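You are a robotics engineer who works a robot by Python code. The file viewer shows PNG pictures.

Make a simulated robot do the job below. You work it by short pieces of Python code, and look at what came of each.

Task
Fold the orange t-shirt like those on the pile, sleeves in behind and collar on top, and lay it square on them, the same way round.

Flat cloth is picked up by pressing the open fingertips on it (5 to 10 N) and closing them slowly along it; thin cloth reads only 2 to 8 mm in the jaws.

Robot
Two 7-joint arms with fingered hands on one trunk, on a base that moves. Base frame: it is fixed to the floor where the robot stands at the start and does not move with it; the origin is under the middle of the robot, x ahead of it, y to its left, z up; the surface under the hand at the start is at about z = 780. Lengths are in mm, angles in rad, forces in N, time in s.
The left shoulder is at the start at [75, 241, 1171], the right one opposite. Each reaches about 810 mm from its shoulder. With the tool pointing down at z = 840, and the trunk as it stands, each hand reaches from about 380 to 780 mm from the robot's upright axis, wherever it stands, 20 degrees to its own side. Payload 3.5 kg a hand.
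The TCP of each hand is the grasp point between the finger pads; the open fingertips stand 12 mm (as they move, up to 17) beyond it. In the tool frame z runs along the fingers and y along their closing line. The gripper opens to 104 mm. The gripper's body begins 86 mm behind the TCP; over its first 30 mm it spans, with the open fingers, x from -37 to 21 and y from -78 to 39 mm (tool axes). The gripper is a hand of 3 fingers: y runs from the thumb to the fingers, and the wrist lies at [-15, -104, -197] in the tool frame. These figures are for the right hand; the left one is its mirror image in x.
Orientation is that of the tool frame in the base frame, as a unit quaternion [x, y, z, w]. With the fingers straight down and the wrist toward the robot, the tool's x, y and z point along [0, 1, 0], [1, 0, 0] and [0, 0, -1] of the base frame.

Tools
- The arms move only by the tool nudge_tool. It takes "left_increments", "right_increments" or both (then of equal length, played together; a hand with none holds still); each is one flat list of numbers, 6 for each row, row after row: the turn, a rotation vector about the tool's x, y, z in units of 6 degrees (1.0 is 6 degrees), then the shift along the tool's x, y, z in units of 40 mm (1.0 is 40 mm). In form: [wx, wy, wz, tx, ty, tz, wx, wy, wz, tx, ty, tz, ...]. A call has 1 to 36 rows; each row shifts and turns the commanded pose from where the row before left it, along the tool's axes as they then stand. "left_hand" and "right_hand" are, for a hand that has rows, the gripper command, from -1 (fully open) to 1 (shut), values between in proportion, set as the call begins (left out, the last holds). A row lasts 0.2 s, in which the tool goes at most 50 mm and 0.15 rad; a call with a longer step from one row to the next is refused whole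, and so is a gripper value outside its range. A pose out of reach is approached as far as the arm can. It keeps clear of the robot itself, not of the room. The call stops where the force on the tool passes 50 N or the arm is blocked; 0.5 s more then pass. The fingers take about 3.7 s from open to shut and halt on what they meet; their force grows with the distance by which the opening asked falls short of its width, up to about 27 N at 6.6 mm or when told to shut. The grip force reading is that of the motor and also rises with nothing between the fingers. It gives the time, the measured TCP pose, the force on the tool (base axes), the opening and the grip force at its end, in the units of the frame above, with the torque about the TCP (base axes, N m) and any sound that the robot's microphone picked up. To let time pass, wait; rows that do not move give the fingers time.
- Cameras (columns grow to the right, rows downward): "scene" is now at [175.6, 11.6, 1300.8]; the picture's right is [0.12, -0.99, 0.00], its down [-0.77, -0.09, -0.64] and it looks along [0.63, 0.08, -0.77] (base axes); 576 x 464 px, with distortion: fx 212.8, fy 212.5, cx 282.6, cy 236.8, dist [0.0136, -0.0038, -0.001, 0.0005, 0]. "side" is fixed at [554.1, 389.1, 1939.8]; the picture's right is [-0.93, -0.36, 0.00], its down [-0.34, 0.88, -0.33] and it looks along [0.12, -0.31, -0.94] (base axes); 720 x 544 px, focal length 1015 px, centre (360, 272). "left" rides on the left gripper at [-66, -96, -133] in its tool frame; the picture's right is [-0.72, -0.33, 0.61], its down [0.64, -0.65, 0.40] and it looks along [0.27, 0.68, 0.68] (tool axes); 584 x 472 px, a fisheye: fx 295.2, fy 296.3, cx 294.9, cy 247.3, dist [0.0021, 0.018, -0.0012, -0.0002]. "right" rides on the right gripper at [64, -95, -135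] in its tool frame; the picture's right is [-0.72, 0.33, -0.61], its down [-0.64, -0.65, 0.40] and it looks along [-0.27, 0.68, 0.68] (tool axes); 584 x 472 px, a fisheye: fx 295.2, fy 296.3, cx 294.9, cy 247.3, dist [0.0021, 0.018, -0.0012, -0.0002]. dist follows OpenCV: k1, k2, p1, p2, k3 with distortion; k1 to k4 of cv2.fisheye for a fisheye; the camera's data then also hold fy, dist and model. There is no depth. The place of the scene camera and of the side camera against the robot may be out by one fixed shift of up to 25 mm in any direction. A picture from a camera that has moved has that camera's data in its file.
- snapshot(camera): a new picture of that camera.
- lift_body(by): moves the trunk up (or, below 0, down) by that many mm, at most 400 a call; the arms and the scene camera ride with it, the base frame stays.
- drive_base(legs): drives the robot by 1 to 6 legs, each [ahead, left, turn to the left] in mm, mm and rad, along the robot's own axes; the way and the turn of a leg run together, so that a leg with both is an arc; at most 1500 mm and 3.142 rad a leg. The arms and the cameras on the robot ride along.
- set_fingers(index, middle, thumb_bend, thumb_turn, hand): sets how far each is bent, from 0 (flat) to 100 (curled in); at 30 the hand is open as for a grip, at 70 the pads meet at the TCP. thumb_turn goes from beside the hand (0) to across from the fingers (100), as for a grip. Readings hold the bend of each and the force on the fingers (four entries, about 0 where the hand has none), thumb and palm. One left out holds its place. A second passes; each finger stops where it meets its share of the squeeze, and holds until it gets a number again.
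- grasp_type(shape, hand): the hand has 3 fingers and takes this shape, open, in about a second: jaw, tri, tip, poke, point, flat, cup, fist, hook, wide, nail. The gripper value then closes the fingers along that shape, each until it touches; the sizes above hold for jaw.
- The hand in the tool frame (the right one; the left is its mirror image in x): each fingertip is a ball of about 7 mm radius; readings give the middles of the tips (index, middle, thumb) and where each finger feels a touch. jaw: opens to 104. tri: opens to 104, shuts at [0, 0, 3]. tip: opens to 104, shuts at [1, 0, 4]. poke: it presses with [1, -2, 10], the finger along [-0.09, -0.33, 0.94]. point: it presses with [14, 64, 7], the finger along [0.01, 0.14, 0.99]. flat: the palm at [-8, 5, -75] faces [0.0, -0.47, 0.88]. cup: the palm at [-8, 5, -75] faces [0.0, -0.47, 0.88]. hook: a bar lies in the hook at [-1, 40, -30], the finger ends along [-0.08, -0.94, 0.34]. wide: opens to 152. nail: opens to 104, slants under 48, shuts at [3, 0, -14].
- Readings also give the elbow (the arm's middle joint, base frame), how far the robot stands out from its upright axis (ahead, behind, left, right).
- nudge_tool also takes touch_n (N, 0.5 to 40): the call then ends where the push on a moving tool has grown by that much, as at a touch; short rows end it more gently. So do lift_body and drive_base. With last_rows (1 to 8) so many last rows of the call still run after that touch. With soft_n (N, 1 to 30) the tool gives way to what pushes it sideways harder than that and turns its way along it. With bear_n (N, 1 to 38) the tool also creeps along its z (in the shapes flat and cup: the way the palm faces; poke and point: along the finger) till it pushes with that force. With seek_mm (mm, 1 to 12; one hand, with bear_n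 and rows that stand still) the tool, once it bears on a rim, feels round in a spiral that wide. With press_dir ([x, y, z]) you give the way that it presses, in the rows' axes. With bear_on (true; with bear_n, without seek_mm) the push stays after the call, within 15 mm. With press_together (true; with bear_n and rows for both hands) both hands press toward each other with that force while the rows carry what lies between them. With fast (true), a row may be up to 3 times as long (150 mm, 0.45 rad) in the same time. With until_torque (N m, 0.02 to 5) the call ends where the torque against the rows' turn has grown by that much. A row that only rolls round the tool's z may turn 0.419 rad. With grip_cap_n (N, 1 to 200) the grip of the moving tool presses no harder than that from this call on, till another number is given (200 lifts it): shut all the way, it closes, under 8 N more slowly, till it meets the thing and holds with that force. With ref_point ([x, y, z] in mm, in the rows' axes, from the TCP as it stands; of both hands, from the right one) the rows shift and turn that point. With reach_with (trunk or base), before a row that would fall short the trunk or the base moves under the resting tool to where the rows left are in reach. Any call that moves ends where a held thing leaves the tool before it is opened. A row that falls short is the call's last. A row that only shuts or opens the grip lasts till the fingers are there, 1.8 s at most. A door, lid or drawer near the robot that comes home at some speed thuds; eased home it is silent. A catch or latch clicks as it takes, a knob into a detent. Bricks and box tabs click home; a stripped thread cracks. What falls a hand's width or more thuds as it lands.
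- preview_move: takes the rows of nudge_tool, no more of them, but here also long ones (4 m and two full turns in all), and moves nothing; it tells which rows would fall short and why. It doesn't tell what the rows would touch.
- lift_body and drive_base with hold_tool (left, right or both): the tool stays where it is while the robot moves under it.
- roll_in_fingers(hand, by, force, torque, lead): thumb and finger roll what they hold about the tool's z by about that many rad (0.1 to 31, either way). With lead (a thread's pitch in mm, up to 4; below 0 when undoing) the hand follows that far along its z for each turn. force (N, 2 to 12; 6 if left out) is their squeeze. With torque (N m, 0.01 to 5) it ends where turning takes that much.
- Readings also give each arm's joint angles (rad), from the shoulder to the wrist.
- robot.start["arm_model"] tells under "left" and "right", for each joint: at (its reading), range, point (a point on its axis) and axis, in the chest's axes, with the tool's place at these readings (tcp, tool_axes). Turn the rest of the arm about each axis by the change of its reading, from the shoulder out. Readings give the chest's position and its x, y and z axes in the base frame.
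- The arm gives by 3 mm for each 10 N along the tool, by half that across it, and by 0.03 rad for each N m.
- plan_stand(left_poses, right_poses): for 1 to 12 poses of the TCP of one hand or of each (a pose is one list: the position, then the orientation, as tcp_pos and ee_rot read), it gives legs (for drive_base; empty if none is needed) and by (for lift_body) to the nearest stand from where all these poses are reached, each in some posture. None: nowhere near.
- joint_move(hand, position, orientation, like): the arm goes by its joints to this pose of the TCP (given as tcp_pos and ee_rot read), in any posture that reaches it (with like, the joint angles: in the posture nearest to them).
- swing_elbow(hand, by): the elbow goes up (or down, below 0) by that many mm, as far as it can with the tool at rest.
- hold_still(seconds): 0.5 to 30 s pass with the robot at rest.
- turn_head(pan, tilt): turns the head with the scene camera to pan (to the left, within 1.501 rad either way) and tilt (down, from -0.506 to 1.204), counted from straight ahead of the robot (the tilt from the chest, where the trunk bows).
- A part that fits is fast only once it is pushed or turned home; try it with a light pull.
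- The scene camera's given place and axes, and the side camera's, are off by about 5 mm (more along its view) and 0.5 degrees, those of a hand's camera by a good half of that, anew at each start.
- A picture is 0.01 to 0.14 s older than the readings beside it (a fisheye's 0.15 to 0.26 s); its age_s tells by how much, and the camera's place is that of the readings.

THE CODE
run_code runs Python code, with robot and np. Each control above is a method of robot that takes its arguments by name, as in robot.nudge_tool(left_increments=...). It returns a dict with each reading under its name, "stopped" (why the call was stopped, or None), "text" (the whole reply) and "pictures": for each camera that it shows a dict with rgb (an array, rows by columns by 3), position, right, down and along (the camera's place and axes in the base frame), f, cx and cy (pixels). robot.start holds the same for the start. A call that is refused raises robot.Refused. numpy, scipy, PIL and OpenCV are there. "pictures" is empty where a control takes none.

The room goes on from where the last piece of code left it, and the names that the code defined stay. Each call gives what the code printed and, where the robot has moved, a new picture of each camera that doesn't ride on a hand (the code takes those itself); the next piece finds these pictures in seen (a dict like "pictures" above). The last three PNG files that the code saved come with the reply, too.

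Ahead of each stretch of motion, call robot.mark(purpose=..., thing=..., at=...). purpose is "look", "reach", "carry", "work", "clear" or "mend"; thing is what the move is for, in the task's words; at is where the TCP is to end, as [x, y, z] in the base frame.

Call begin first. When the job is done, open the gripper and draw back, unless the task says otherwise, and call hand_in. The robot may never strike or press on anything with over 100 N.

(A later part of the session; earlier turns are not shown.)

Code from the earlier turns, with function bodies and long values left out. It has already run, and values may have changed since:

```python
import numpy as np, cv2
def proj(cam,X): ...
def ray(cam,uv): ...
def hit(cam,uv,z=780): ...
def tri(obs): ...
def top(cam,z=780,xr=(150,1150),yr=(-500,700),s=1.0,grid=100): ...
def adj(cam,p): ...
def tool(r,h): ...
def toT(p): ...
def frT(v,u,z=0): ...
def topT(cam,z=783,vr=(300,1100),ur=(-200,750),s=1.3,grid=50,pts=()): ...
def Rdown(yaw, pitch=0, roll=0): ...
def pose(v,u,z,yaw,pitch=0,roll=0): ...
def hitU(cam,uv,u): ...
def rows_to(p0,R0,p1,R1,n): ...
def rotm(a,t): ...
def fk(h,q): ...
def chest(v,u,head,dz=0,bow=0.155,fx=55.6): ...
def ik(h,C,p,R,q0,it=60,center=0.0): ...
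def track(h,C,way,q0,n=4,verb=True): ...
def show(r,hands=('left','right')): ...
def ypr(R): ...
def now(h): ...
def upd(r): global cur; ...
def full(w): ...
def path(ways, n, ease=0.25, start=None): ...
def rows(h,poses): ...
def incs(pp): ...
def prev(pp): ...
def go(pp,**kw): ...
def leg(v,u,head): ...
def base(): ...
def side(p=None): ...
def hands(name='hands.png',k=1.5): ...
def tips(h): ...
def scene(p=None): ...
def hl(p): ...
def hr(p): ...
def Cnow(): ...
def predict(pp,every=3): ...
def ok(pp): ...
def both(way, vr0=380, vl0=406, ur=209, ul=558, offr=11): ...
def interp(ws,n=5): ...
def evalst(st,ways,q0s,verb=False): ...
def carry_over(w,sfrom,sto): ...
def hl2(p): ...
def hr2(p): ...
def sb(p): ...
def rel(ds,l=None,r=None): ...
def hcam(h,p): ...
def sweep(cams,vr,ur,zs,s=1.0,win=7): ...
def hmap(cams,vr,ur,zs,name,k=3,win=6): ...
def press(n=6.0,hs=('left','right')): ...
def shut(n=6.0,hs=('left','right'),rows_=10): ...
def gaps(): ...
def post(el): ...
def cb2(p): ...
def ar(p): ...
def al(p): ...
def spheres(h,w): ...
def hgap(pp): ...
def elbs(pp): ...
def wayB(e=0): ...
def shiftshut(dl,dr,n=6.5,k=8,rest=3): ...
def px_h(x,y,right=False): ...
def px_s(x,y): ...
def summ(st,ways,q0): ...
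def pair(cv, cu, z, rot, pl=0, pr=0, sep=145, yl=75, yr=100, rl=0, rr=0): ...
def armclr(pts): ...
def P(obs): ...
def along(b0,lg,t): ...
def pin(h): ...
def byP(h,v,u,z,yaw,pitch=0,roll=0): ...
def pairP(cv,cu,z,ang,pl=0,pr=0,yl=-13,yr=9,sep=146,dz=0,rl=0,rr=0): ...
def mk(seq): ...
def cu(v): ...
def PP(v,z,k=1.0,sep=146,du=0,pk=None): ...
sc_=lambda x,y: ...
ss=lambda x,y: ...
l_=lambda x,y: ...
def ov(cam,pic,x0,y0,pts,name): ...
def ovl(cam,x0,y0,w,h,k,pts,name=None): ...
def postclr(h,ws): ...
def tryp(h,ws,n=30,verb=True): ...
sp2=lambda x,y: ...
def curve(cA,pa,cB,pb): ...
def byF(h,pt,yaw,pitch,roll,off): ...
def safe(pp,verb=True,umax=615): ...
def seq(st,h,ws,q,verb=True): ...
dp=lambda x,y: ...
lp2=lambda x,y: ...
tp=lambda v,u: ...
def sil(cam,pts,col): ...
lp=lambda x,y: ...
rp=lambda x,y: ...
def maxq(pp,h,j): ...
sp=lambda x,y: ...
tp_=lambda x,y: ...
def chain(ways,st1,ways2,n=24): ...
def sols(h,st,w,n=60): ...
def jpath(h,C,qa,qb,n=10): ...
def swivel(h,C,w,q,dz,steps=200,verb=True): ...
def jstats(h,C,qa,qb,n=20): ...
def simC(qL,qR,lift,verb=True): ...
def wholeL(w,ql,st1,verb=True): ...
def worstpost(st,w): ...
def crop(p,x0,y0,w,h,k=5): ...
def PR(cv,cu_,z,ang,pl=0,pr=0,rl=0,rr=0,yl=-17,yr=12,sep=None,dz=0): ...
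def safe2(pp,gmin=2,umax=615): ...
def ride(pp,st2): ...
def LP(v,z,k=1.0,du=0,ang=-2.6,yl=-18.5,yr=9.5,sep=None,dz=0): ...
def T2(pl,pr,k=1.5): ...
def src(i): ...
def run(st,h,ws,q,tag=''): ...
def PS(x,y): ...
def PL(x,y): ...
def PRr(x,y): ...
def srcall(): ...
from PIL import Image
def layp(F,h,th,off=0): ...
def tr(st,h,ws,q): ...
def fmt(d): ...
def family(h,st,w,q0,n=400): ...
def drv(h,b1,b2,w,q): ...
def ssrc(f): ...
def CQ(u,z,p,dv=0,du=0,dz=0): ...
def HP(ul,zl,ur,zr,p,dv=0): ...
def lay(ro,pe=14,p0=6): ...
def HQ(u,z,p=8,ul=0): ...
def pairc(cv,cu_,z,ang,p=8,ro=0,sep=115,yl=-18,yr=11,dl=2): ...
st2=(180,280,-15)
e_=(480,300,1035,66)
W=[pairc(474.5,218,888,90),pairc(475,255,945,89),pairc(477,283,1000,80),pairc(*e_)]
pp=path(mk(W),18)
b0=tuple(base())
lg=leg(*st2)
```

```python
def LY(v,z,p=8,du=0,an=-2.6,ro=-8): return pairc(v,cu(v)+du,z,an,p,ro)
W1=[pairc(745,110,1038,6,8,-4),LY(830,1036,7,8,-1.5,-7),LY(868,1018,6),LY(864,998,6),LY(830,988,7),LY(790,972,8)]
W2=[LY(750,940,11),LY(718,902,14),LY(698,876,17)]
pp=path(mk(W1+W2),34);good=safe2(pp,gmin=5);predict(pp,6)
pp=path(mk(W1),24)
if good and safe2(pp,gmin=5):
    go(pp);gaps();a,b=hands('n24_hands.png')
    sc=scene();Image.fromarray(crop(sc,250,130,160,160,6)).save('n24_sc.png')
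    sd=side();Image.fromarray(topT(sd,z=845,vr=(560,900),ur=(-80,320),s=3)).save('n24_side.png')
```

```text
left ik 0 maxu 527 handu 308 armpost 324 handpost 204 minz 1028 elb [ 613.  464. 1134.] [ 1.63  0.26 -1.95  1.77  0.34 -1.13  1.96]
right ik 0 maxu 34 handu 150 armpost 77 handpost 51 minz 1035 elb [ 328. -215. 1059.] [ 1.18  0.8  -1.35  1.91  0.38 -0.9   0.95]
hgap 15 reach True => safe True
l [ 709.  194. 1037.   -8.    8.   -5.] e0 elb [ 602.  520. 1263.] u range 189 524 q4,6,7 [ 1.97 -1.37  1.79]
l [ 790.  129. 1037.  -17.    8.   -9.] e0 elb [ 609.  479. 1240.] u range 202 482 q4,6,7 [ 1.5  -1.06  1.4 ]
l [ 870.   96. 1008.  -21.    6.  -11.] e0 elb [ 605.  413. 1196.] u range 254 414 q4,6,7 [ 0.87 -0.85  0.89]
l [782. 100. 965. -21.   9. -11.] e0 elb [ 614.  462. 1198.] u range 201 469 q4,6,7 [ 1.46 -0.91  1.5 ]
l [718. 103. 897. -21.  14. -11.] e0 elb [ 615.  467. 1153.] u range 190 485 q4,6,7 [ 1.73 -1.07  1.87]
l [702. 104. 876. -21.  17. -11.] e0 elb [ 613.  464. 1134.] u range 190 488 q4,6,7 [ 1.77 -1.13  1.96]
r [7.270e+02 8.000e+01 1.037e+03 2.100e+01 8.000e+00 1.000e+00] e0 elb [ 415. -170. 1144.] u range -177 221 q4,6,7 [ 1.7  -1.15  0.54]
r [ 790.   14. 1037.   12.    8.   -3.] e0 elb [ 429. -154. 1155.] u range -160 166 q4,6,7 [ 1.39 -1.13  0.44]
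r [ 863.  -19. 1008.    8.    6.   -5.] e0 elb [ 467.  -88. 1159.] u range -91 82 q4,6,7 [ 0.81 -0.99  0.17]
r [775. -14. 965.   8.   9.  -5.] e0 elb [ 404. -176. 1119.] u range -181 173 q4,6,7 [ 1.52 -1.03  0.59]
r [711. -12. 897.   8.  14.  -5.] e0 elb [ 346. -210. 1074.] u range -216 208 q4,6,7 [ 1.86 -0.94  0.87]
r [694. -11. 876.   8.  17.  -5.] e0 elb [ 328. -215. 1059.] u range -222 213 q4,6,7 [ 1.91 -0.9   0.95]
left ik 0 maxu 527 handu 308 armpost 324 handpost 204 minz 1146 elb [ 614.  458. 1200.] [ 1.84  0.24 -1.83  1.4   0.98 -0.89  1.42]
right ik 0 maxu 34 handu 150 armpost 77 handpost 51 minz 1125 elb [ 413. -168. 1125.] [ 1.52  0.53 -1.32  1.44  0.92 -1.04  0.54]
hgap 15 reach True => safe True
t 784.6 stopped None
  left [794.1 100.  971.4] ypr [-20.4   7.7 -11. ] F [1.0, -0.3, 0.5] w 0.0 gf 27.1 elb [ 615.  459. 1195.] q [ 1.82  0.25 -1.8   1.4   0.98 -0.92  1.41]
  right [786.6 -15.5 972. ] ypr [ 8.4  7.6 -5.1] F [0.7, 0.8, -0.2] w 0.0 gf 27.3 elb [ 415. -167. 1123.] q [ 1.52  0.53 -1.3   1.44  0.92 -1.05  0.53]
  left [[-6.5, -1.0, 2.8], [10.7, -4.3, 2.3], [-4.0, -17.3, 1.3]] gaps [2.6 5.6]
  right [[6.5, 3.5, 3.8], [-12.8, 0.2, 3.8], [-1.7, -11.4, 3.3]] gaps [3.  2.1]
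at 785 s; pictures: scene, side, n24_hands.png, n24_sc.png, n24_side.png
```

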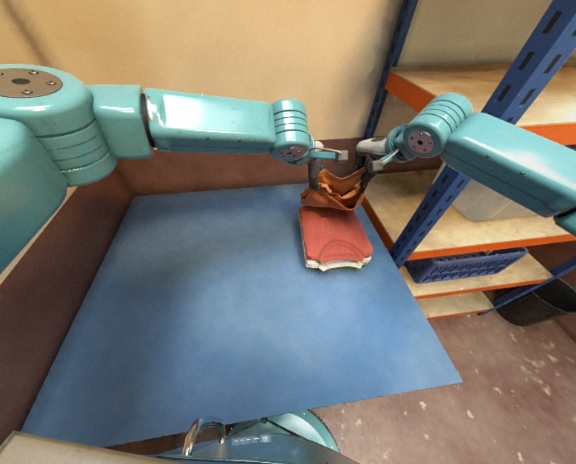

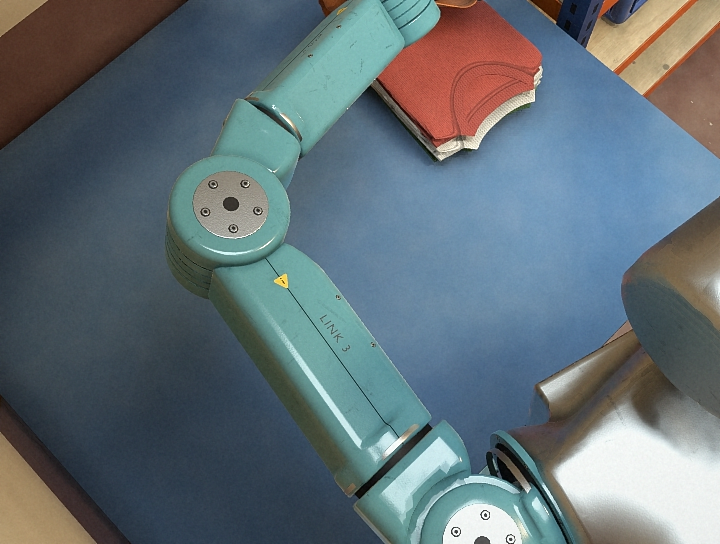

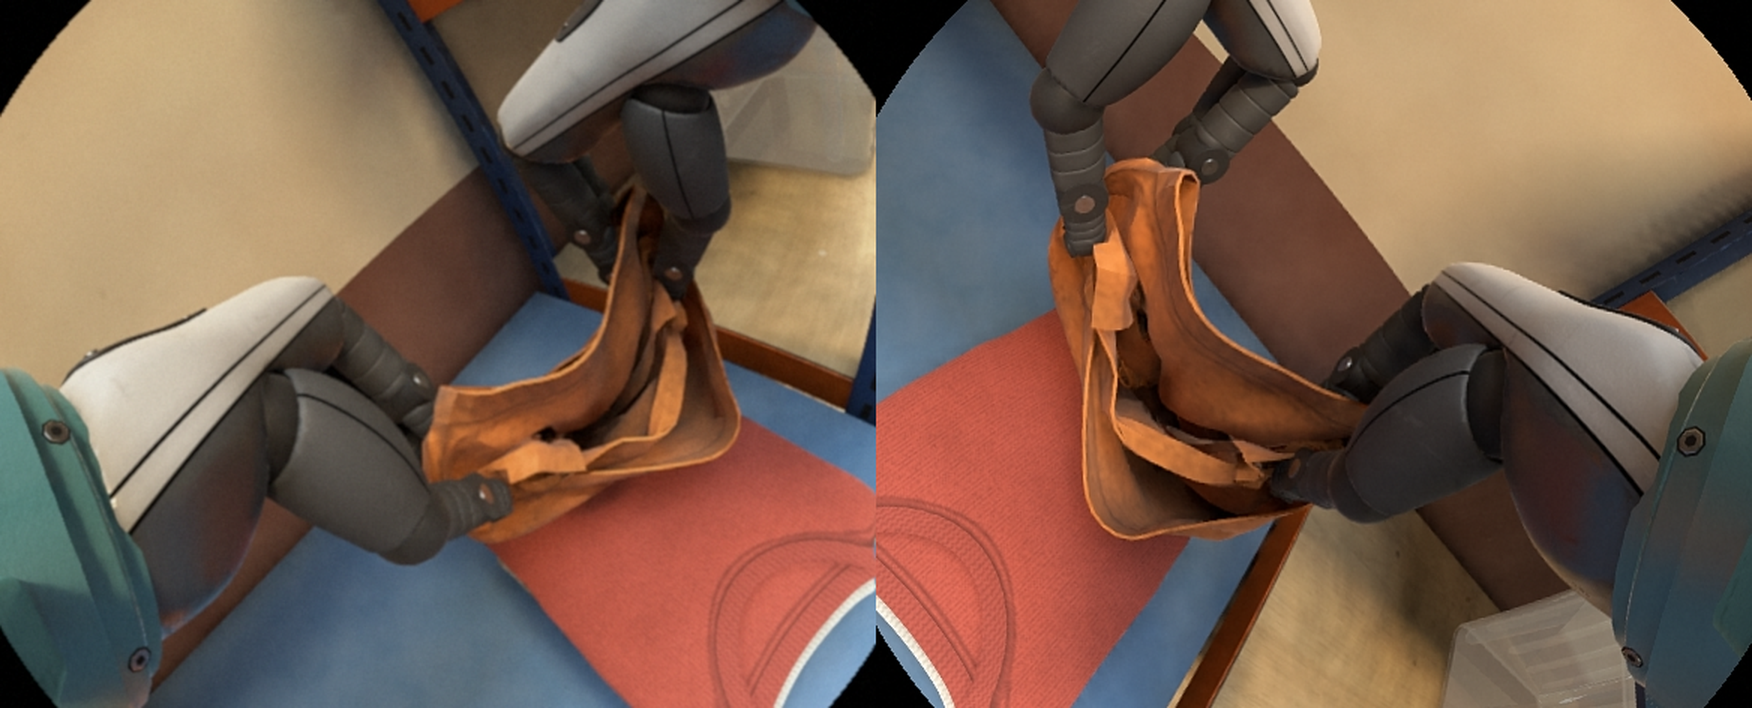

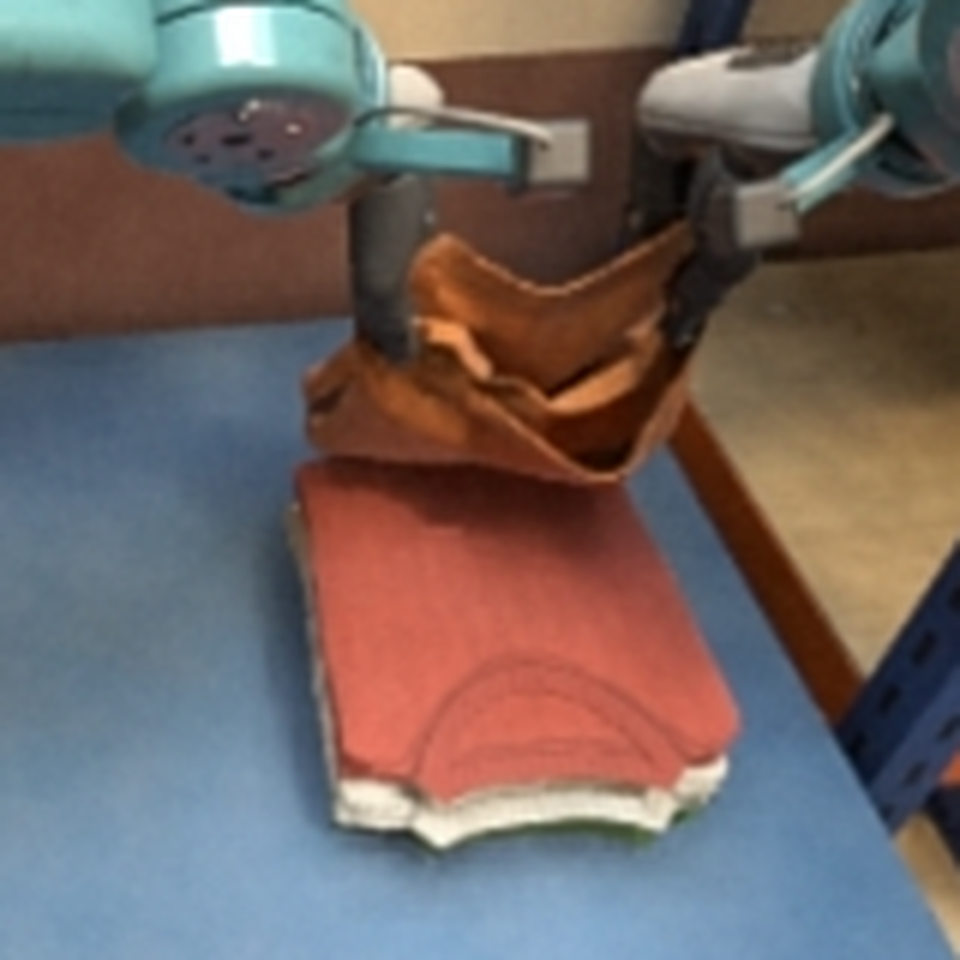

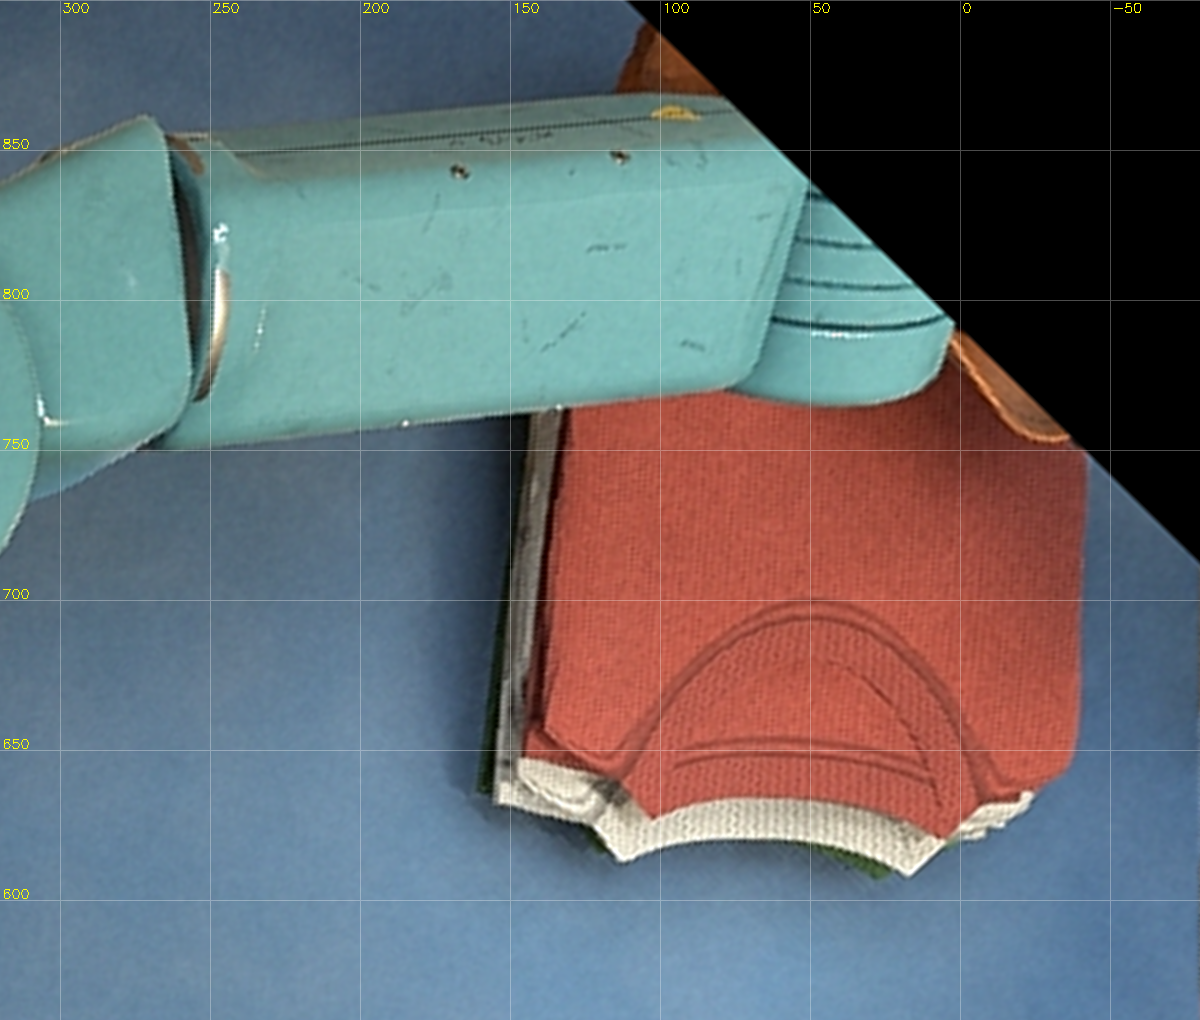

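```python
W2=[LY(748,943,11),LY(716,908,14),LY(700,880,17)]
pp=path(mk(W2),14)
if safe2(pp,gmin=5):
    go(pp);gaps();a,b=hands('n25_hands.png')
    sc=scene();Image.fromarray(crop(sc,260,150,140,140,7)).save('n25_sc.png')
    sd=side();Image.fromarray(topT(sd,z=850,vr=(560,900),ur=(-80,320),s=3)).save('n25_side.png')
```

```text
left ik 0 maxu 471 handu 257 armpost 330 handpost 209 minz 1032 elb [ 614.  467. 1131.] [ 1.62  0.27 -1.92  1.77  0.34 -1.14  1.93]
right ik 0 maxu -31 handu 71 armpost 88 handpost 53 minz 1039 elb [ 329. -214. 1059.] [ 1.17  0.8  -1.33  1.91  0.39 -0.91  0.93]
hgap 17 reach True => safe True
t 787.9 stopped None
  left [704.2 103.2 880.2] ypr [-21.   17.3 -10.9] F [1.7, -0.3, 0.9] w 0.0 gf 27.4 elb [ 614.  467. 1131.] q [ 1.62  0.27 -1.92  1.77  0.34 -1.13  1.92]
  right [697.5 -10.3 879.4] ypr [ 8.4 17.1 -4.8] F [1.4, 0.7, 1.2] w 0.0 gf 26.9 elb [ 329. -214. 1057.] q [ 1.17  0.8  -1.32  1.91  0.39 -0.9   0.93]
  left [[-6.5, -1.0, 2.8], [10.7, -4.3, 2.3], [-4.0, -17.3, 1.3]] gaps [2.6 5.6]
  right [[6.2, 3.8, 5.0], [-12.8, 0.2, 3.8], [-0.5, -11.1, 2.7]] gaps [2.5 2.7]
at 788 s; pictures: scene, side, n25_hands.png, n25_sc.png, n25_side.png
```

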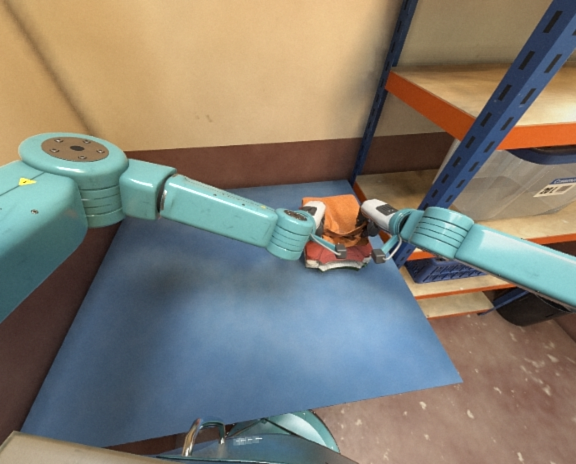

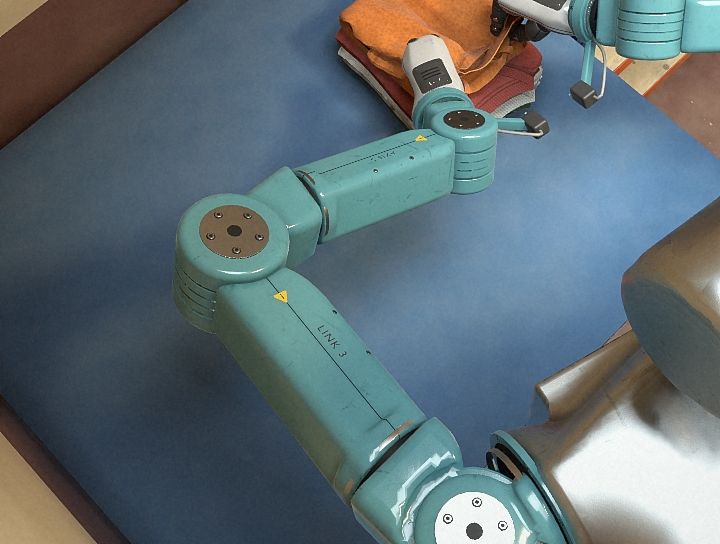

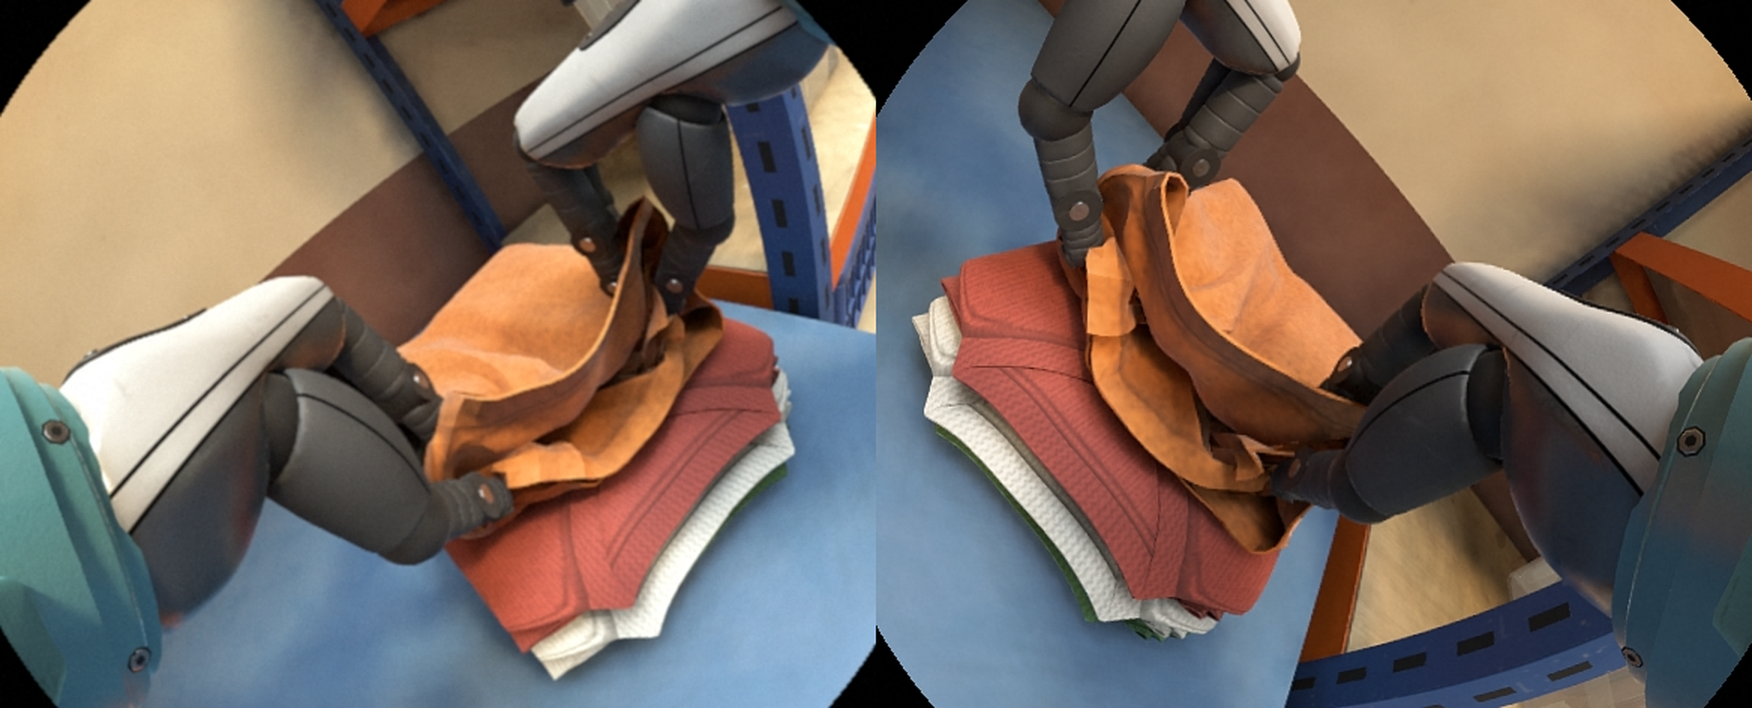

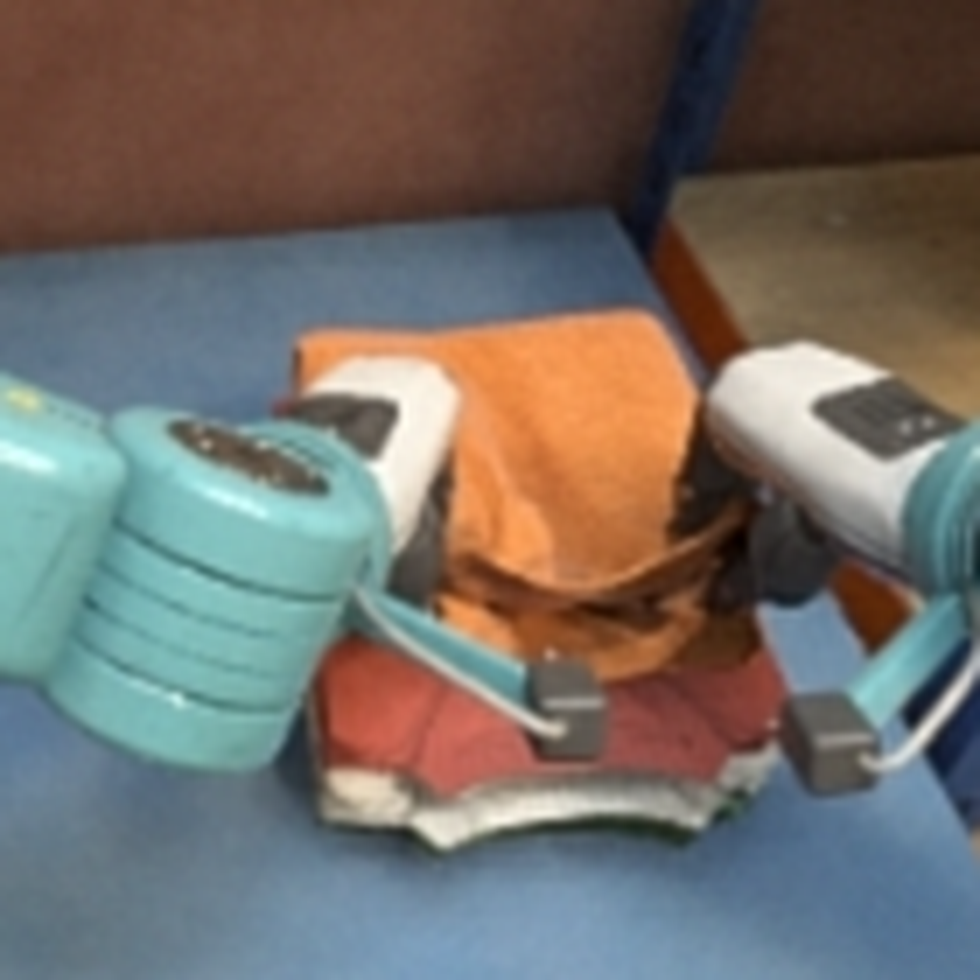

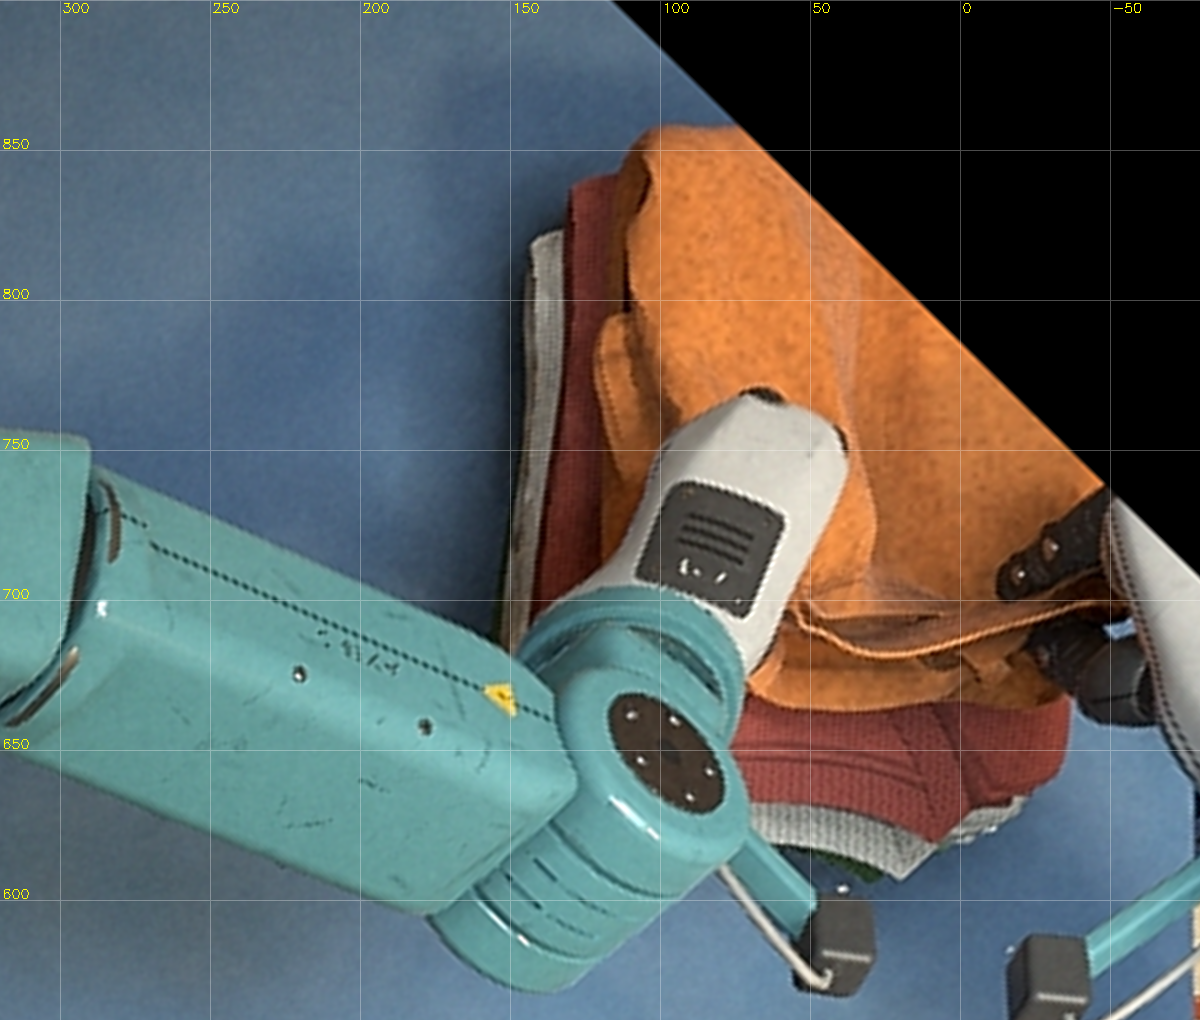

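```python
f=lambda px,z:toT(hit(sc,px,z)).round(0)
print('red far L,R',f((299.7-.4,207.5-.4),833),f((351-.4,205.6-.4),833))
for z in(850,860,870):print(z,'orange far L,R',f((302.6-.4,198.3-.4),z),f((354.3-.4,194.8-.4),z),'right side',f((260+695/7-.4,150+390/7-.4),z),f((260+755/7-.4,150+645/7-.4),z-15))
print('red near corners',f((260+785/7-.4,150+705/7-.4),833),f((260+322/7-.4,150+745/7-.4),833))
ca,cb=hcam('left',a),hcam('right',b)
Image.fromarray(np.hstack([topT(c,z=838,vr=(590,900),ur=(-90,170),s=3.3,grid=25) for c in(ca,cb)])).save('n25_rect.png')
```

```text
red far L,R [857. 124. 833.] [843. -43. 833.]
850 orange far L,R [881. 111. 850.] [875. -61. 850.] right side [822. -58. 850.] [690. -37. 835.]
860 orange far L,R [869. 114. 860.] [863. -54. 860.] right side [811. -51. 860.] [682. -31. 845.]
870 orange far L,R [858. 117. 870.] [852. -48. 870.] right side [801. -44. 870.] [675. -25. 855.]
red near corners [661. -38. 833.] [667. 143. 833.]
at 788 s; pictures: n25_rect.png
```

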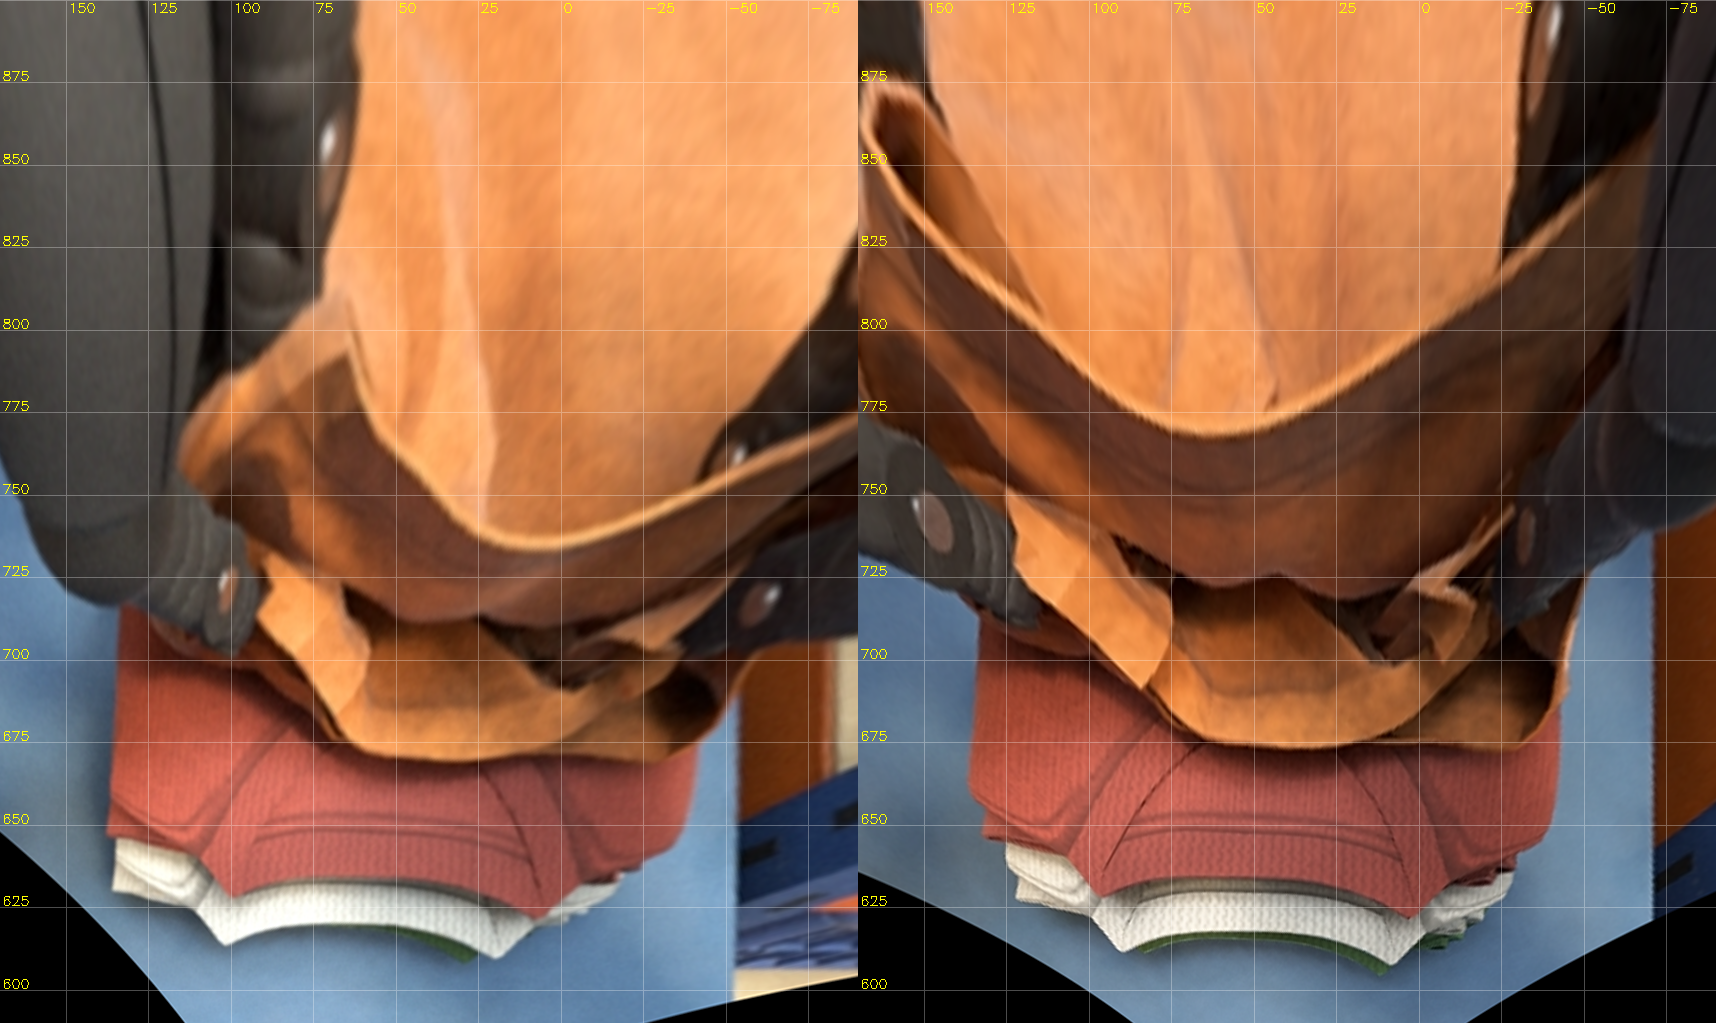

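```python
pp=path(mk([LY(695,878,18,6,-2.0),LY(692,869,19,8,-2.0)]),6)
if safe2(pp,gmin=5):
    go(pp);gaps();a,b=hands('n26_hands.png')
    sc=scene();Image.fromarray(crop(sc,260,150,140,140,7)).save('n26_sc.png')
    sd=side();Image.fromarray(topT(sd,z=850,vr=(560,900),ur=(-80,320),s=3)).save('n26_side.png')
```

```text
left ik 0 maxu 471 handu 266 armpost 353 handpost 217 minz 1015 elb [ 613.  471. 1120.] [ 1.58  0.28 -1.94  1.82  0.25 -1.19  1.98]
right ik 0 maxu -26 handu 77 armpost 153 handpost 83 minz 1022 elb [ 321. -213. 1047.] [ 1.11  0.81 -1.32  1.94  0.29 -0.89  0.98]
hgap 27 reach True => safe True
t 789.8 stopped None
  left [694.8 112.4 869.1] ypr [-19.8  18.9 -10.9] F [1.4, -0.2, 1.2] w 0.0 gf 27.4 elb [ 613.  470. 1123.] q [ 1.59  0.27 -1.96  1.82  0.26 -1.2   1.99]
  right [688.9  -3.  870.2] ypr [ 8.9 19.1 -5. ] F [0.2, 0.5, 3.2] w 0.0 gf 27.2 elb [ 320. -214. 1047.] q [ 1.11  0.81 -1.32  1.94  0.29 -0.89  0.97]
  left [[-6.5, -1.0, 2.8], [10.7, -4.3, 2.3], [-4.0, -17.3, 1.3]] gaps [2.6 5.6]
  right [[6.2, 3.8, 5.0], [-12.8, 0.2, 3.8], [-0.5, -11.1, 2.7]] gaps [2.5 2.7]
at 790 s; pictures: scene, side, n26_hands.png, n26_sc.png, n26_side.png
```

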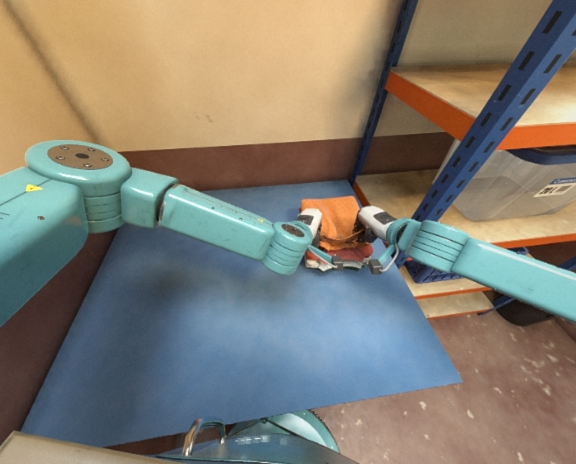

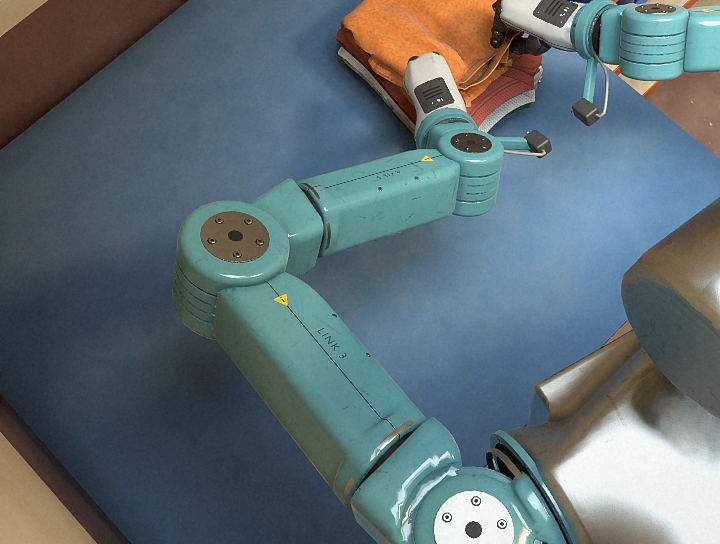

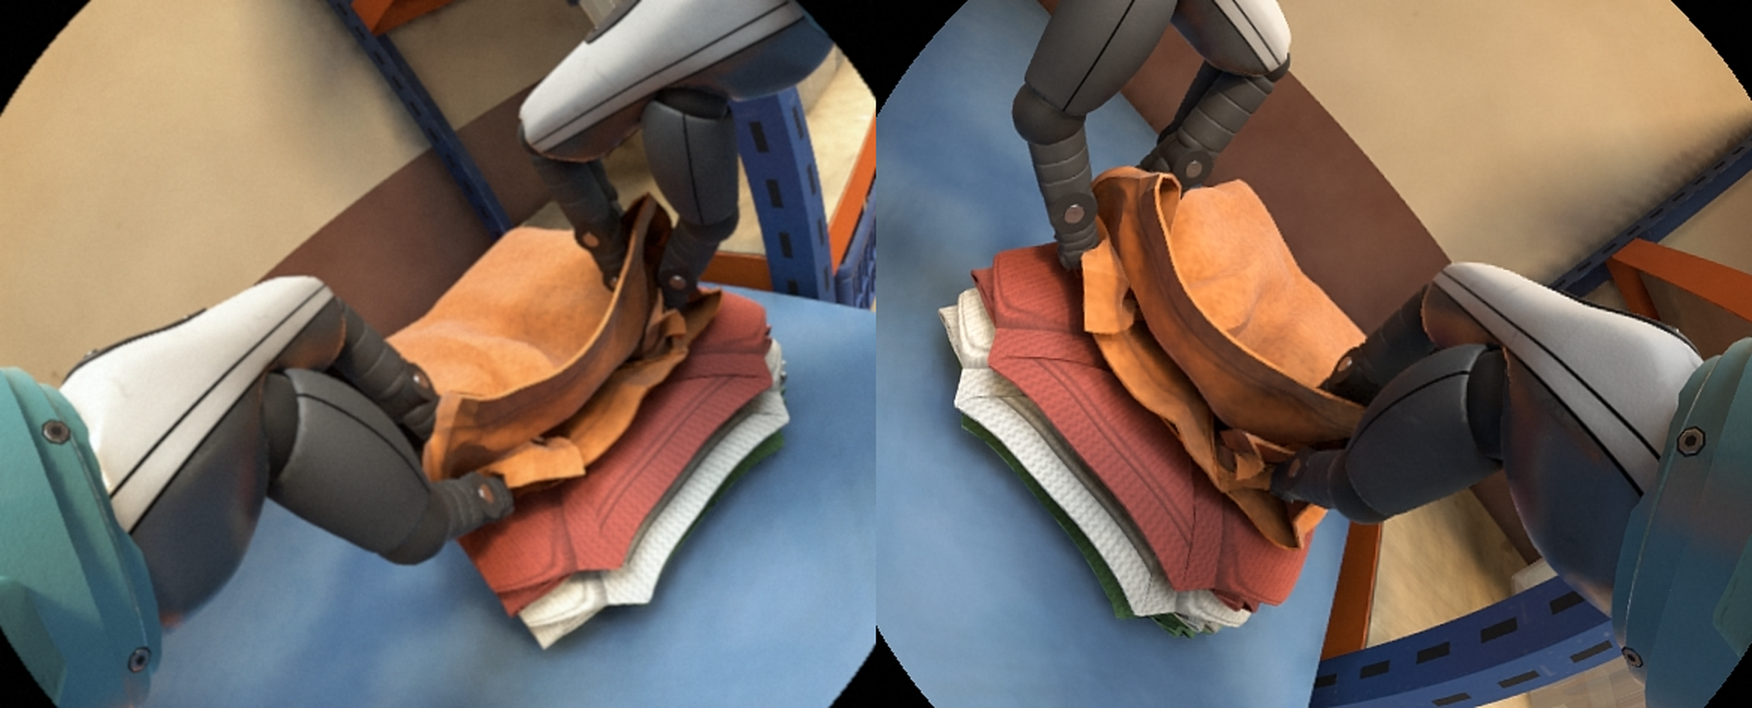

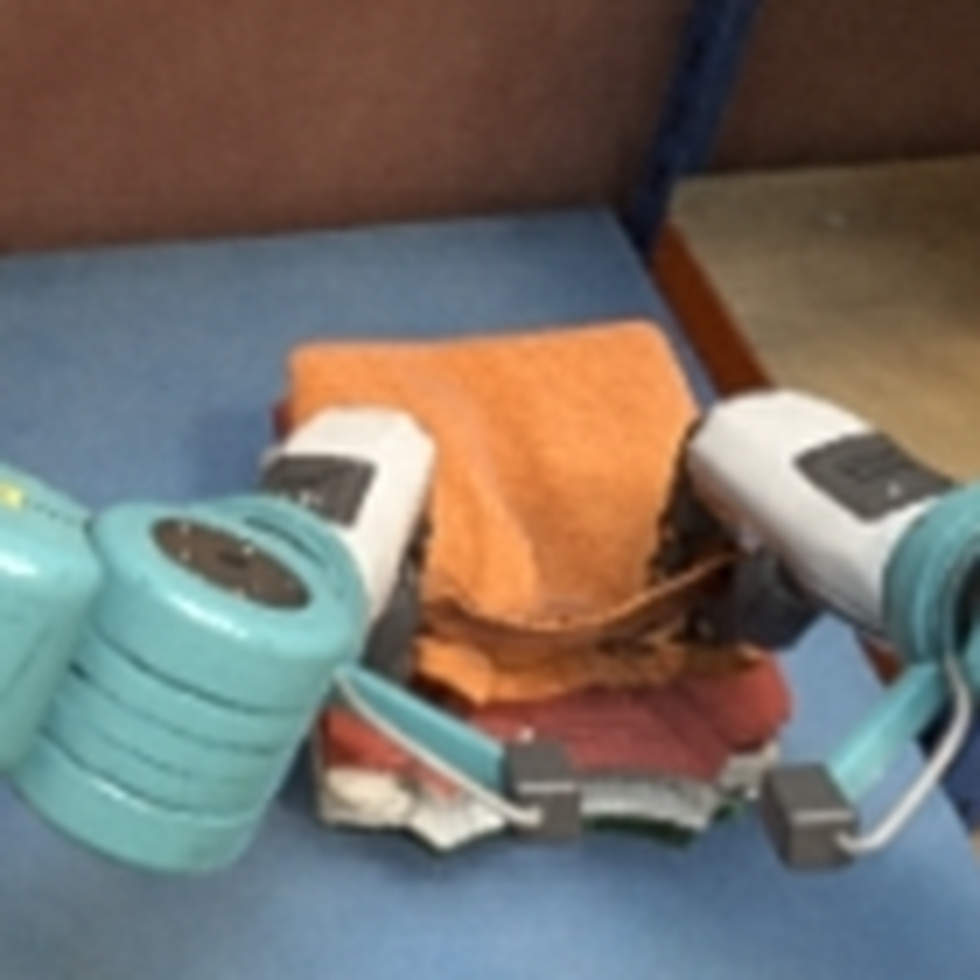

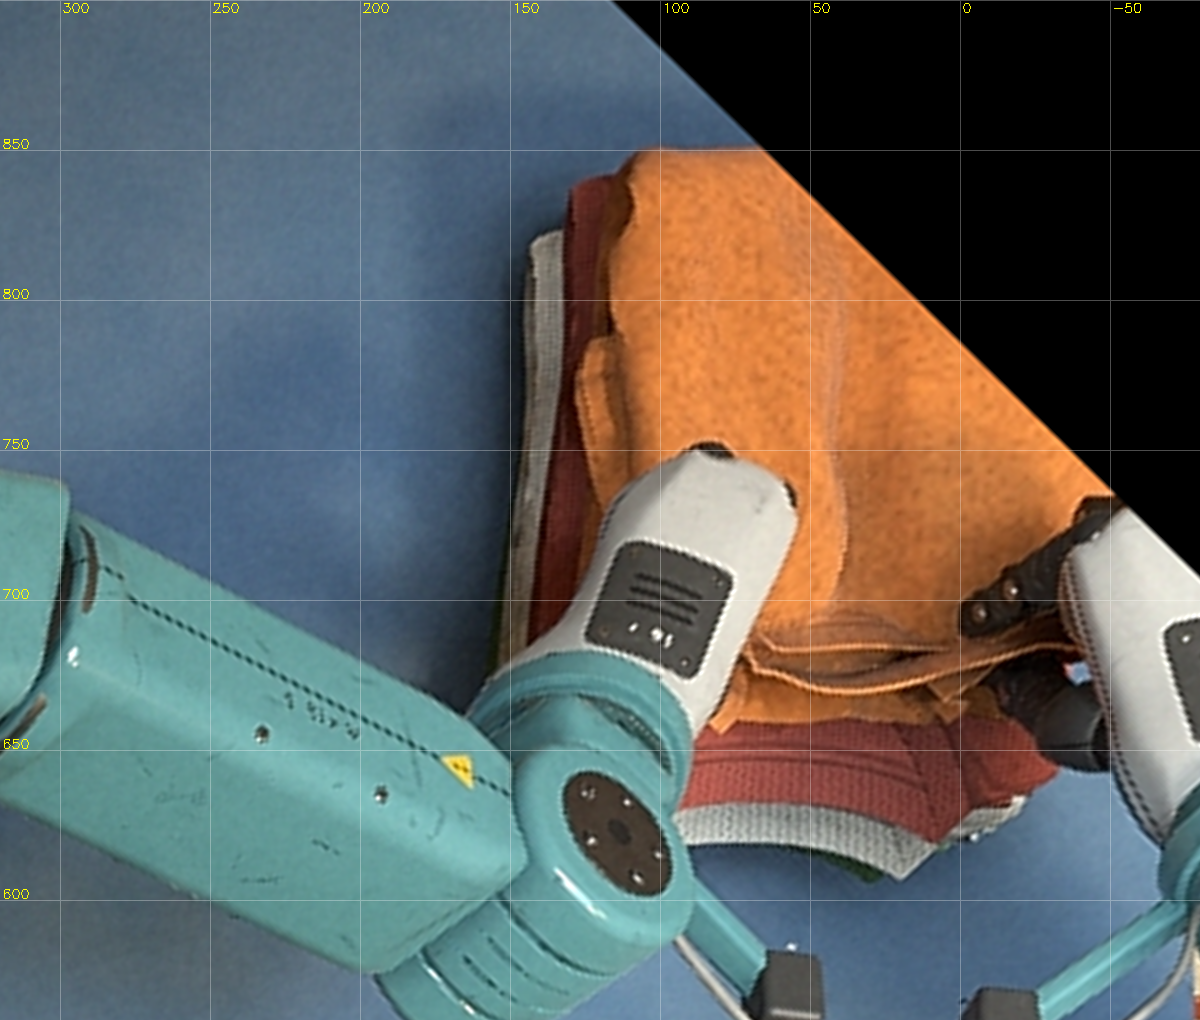

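```python
robot.mark(purpose='clear',thing='orange t-shirt',at=[float(x) for x in frT(645,56,935)])
p1=path(mk([LY(661,884,17,8,-2.0)]),9,ease=0)
p2=path(mk([LY(650,905,14,8,-2.0),LY(645,940,10,8,-2.0)]),7,ease=0.2,start={h:p1[h][-1] for h in p1})
pp={h:np.vstack([p1[h],p2[h]]) for h in p1}
if safe2(pp,gmin=5):
    go(pp,left_hand=-0.6,right_hand=-0.6);a,b=hands('n27_hands.png')
    sc=scene();Image.fromarray(crop(sc,260,150,140,140,7)).save('n27_sc.png')
    sd=side();Image.fromarray(topT(sd,z=850,vr=(560,900),ur=(-80,320),s=3)).save('n27_side.png')
```

```text
left ik 0 maxu 471 handu 266 armpost 363 handpost 224 minz 1018 elb [ 617.  471. 1173.] [ 1.75  0.29 -1.81  1.98  0.63 -1.31  1.89]
right ik 0 maxu -20 handu 82 armpost 167 handpost 93 minz 1025 elb [ 323. -230. 1093.] [ 1.3   0.88 -1.28  2.15  0.66 -1.18  0.88]
hgap 20 reach True => safe True
t 793.4 stopped None
  left [648.1 115.1 939.2] ypr [-20.2  10.2 -11. ] F [0.7, 0.3, -0.2] w 83.6 gf 0.1 elb [ 617.  472. 1173.] q [ 1.74  0.29 -1.82  1.99  0.62 -1.3   1.89]
  right [6.421e+02 1.000e-01 9.388e+02] ypr [ 9. 10. -5.] F [0.0, 0.7, 0.7] w 80.2 gf 0.0 elb [ 323. -230. 1094.] q [ 1.3   0.88 -1.29  2.15  0.65 -1.17  0.88]
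at 793 s; pictures: scene, side, n27_hands.png, n27_sc.png, n27_side.png
```

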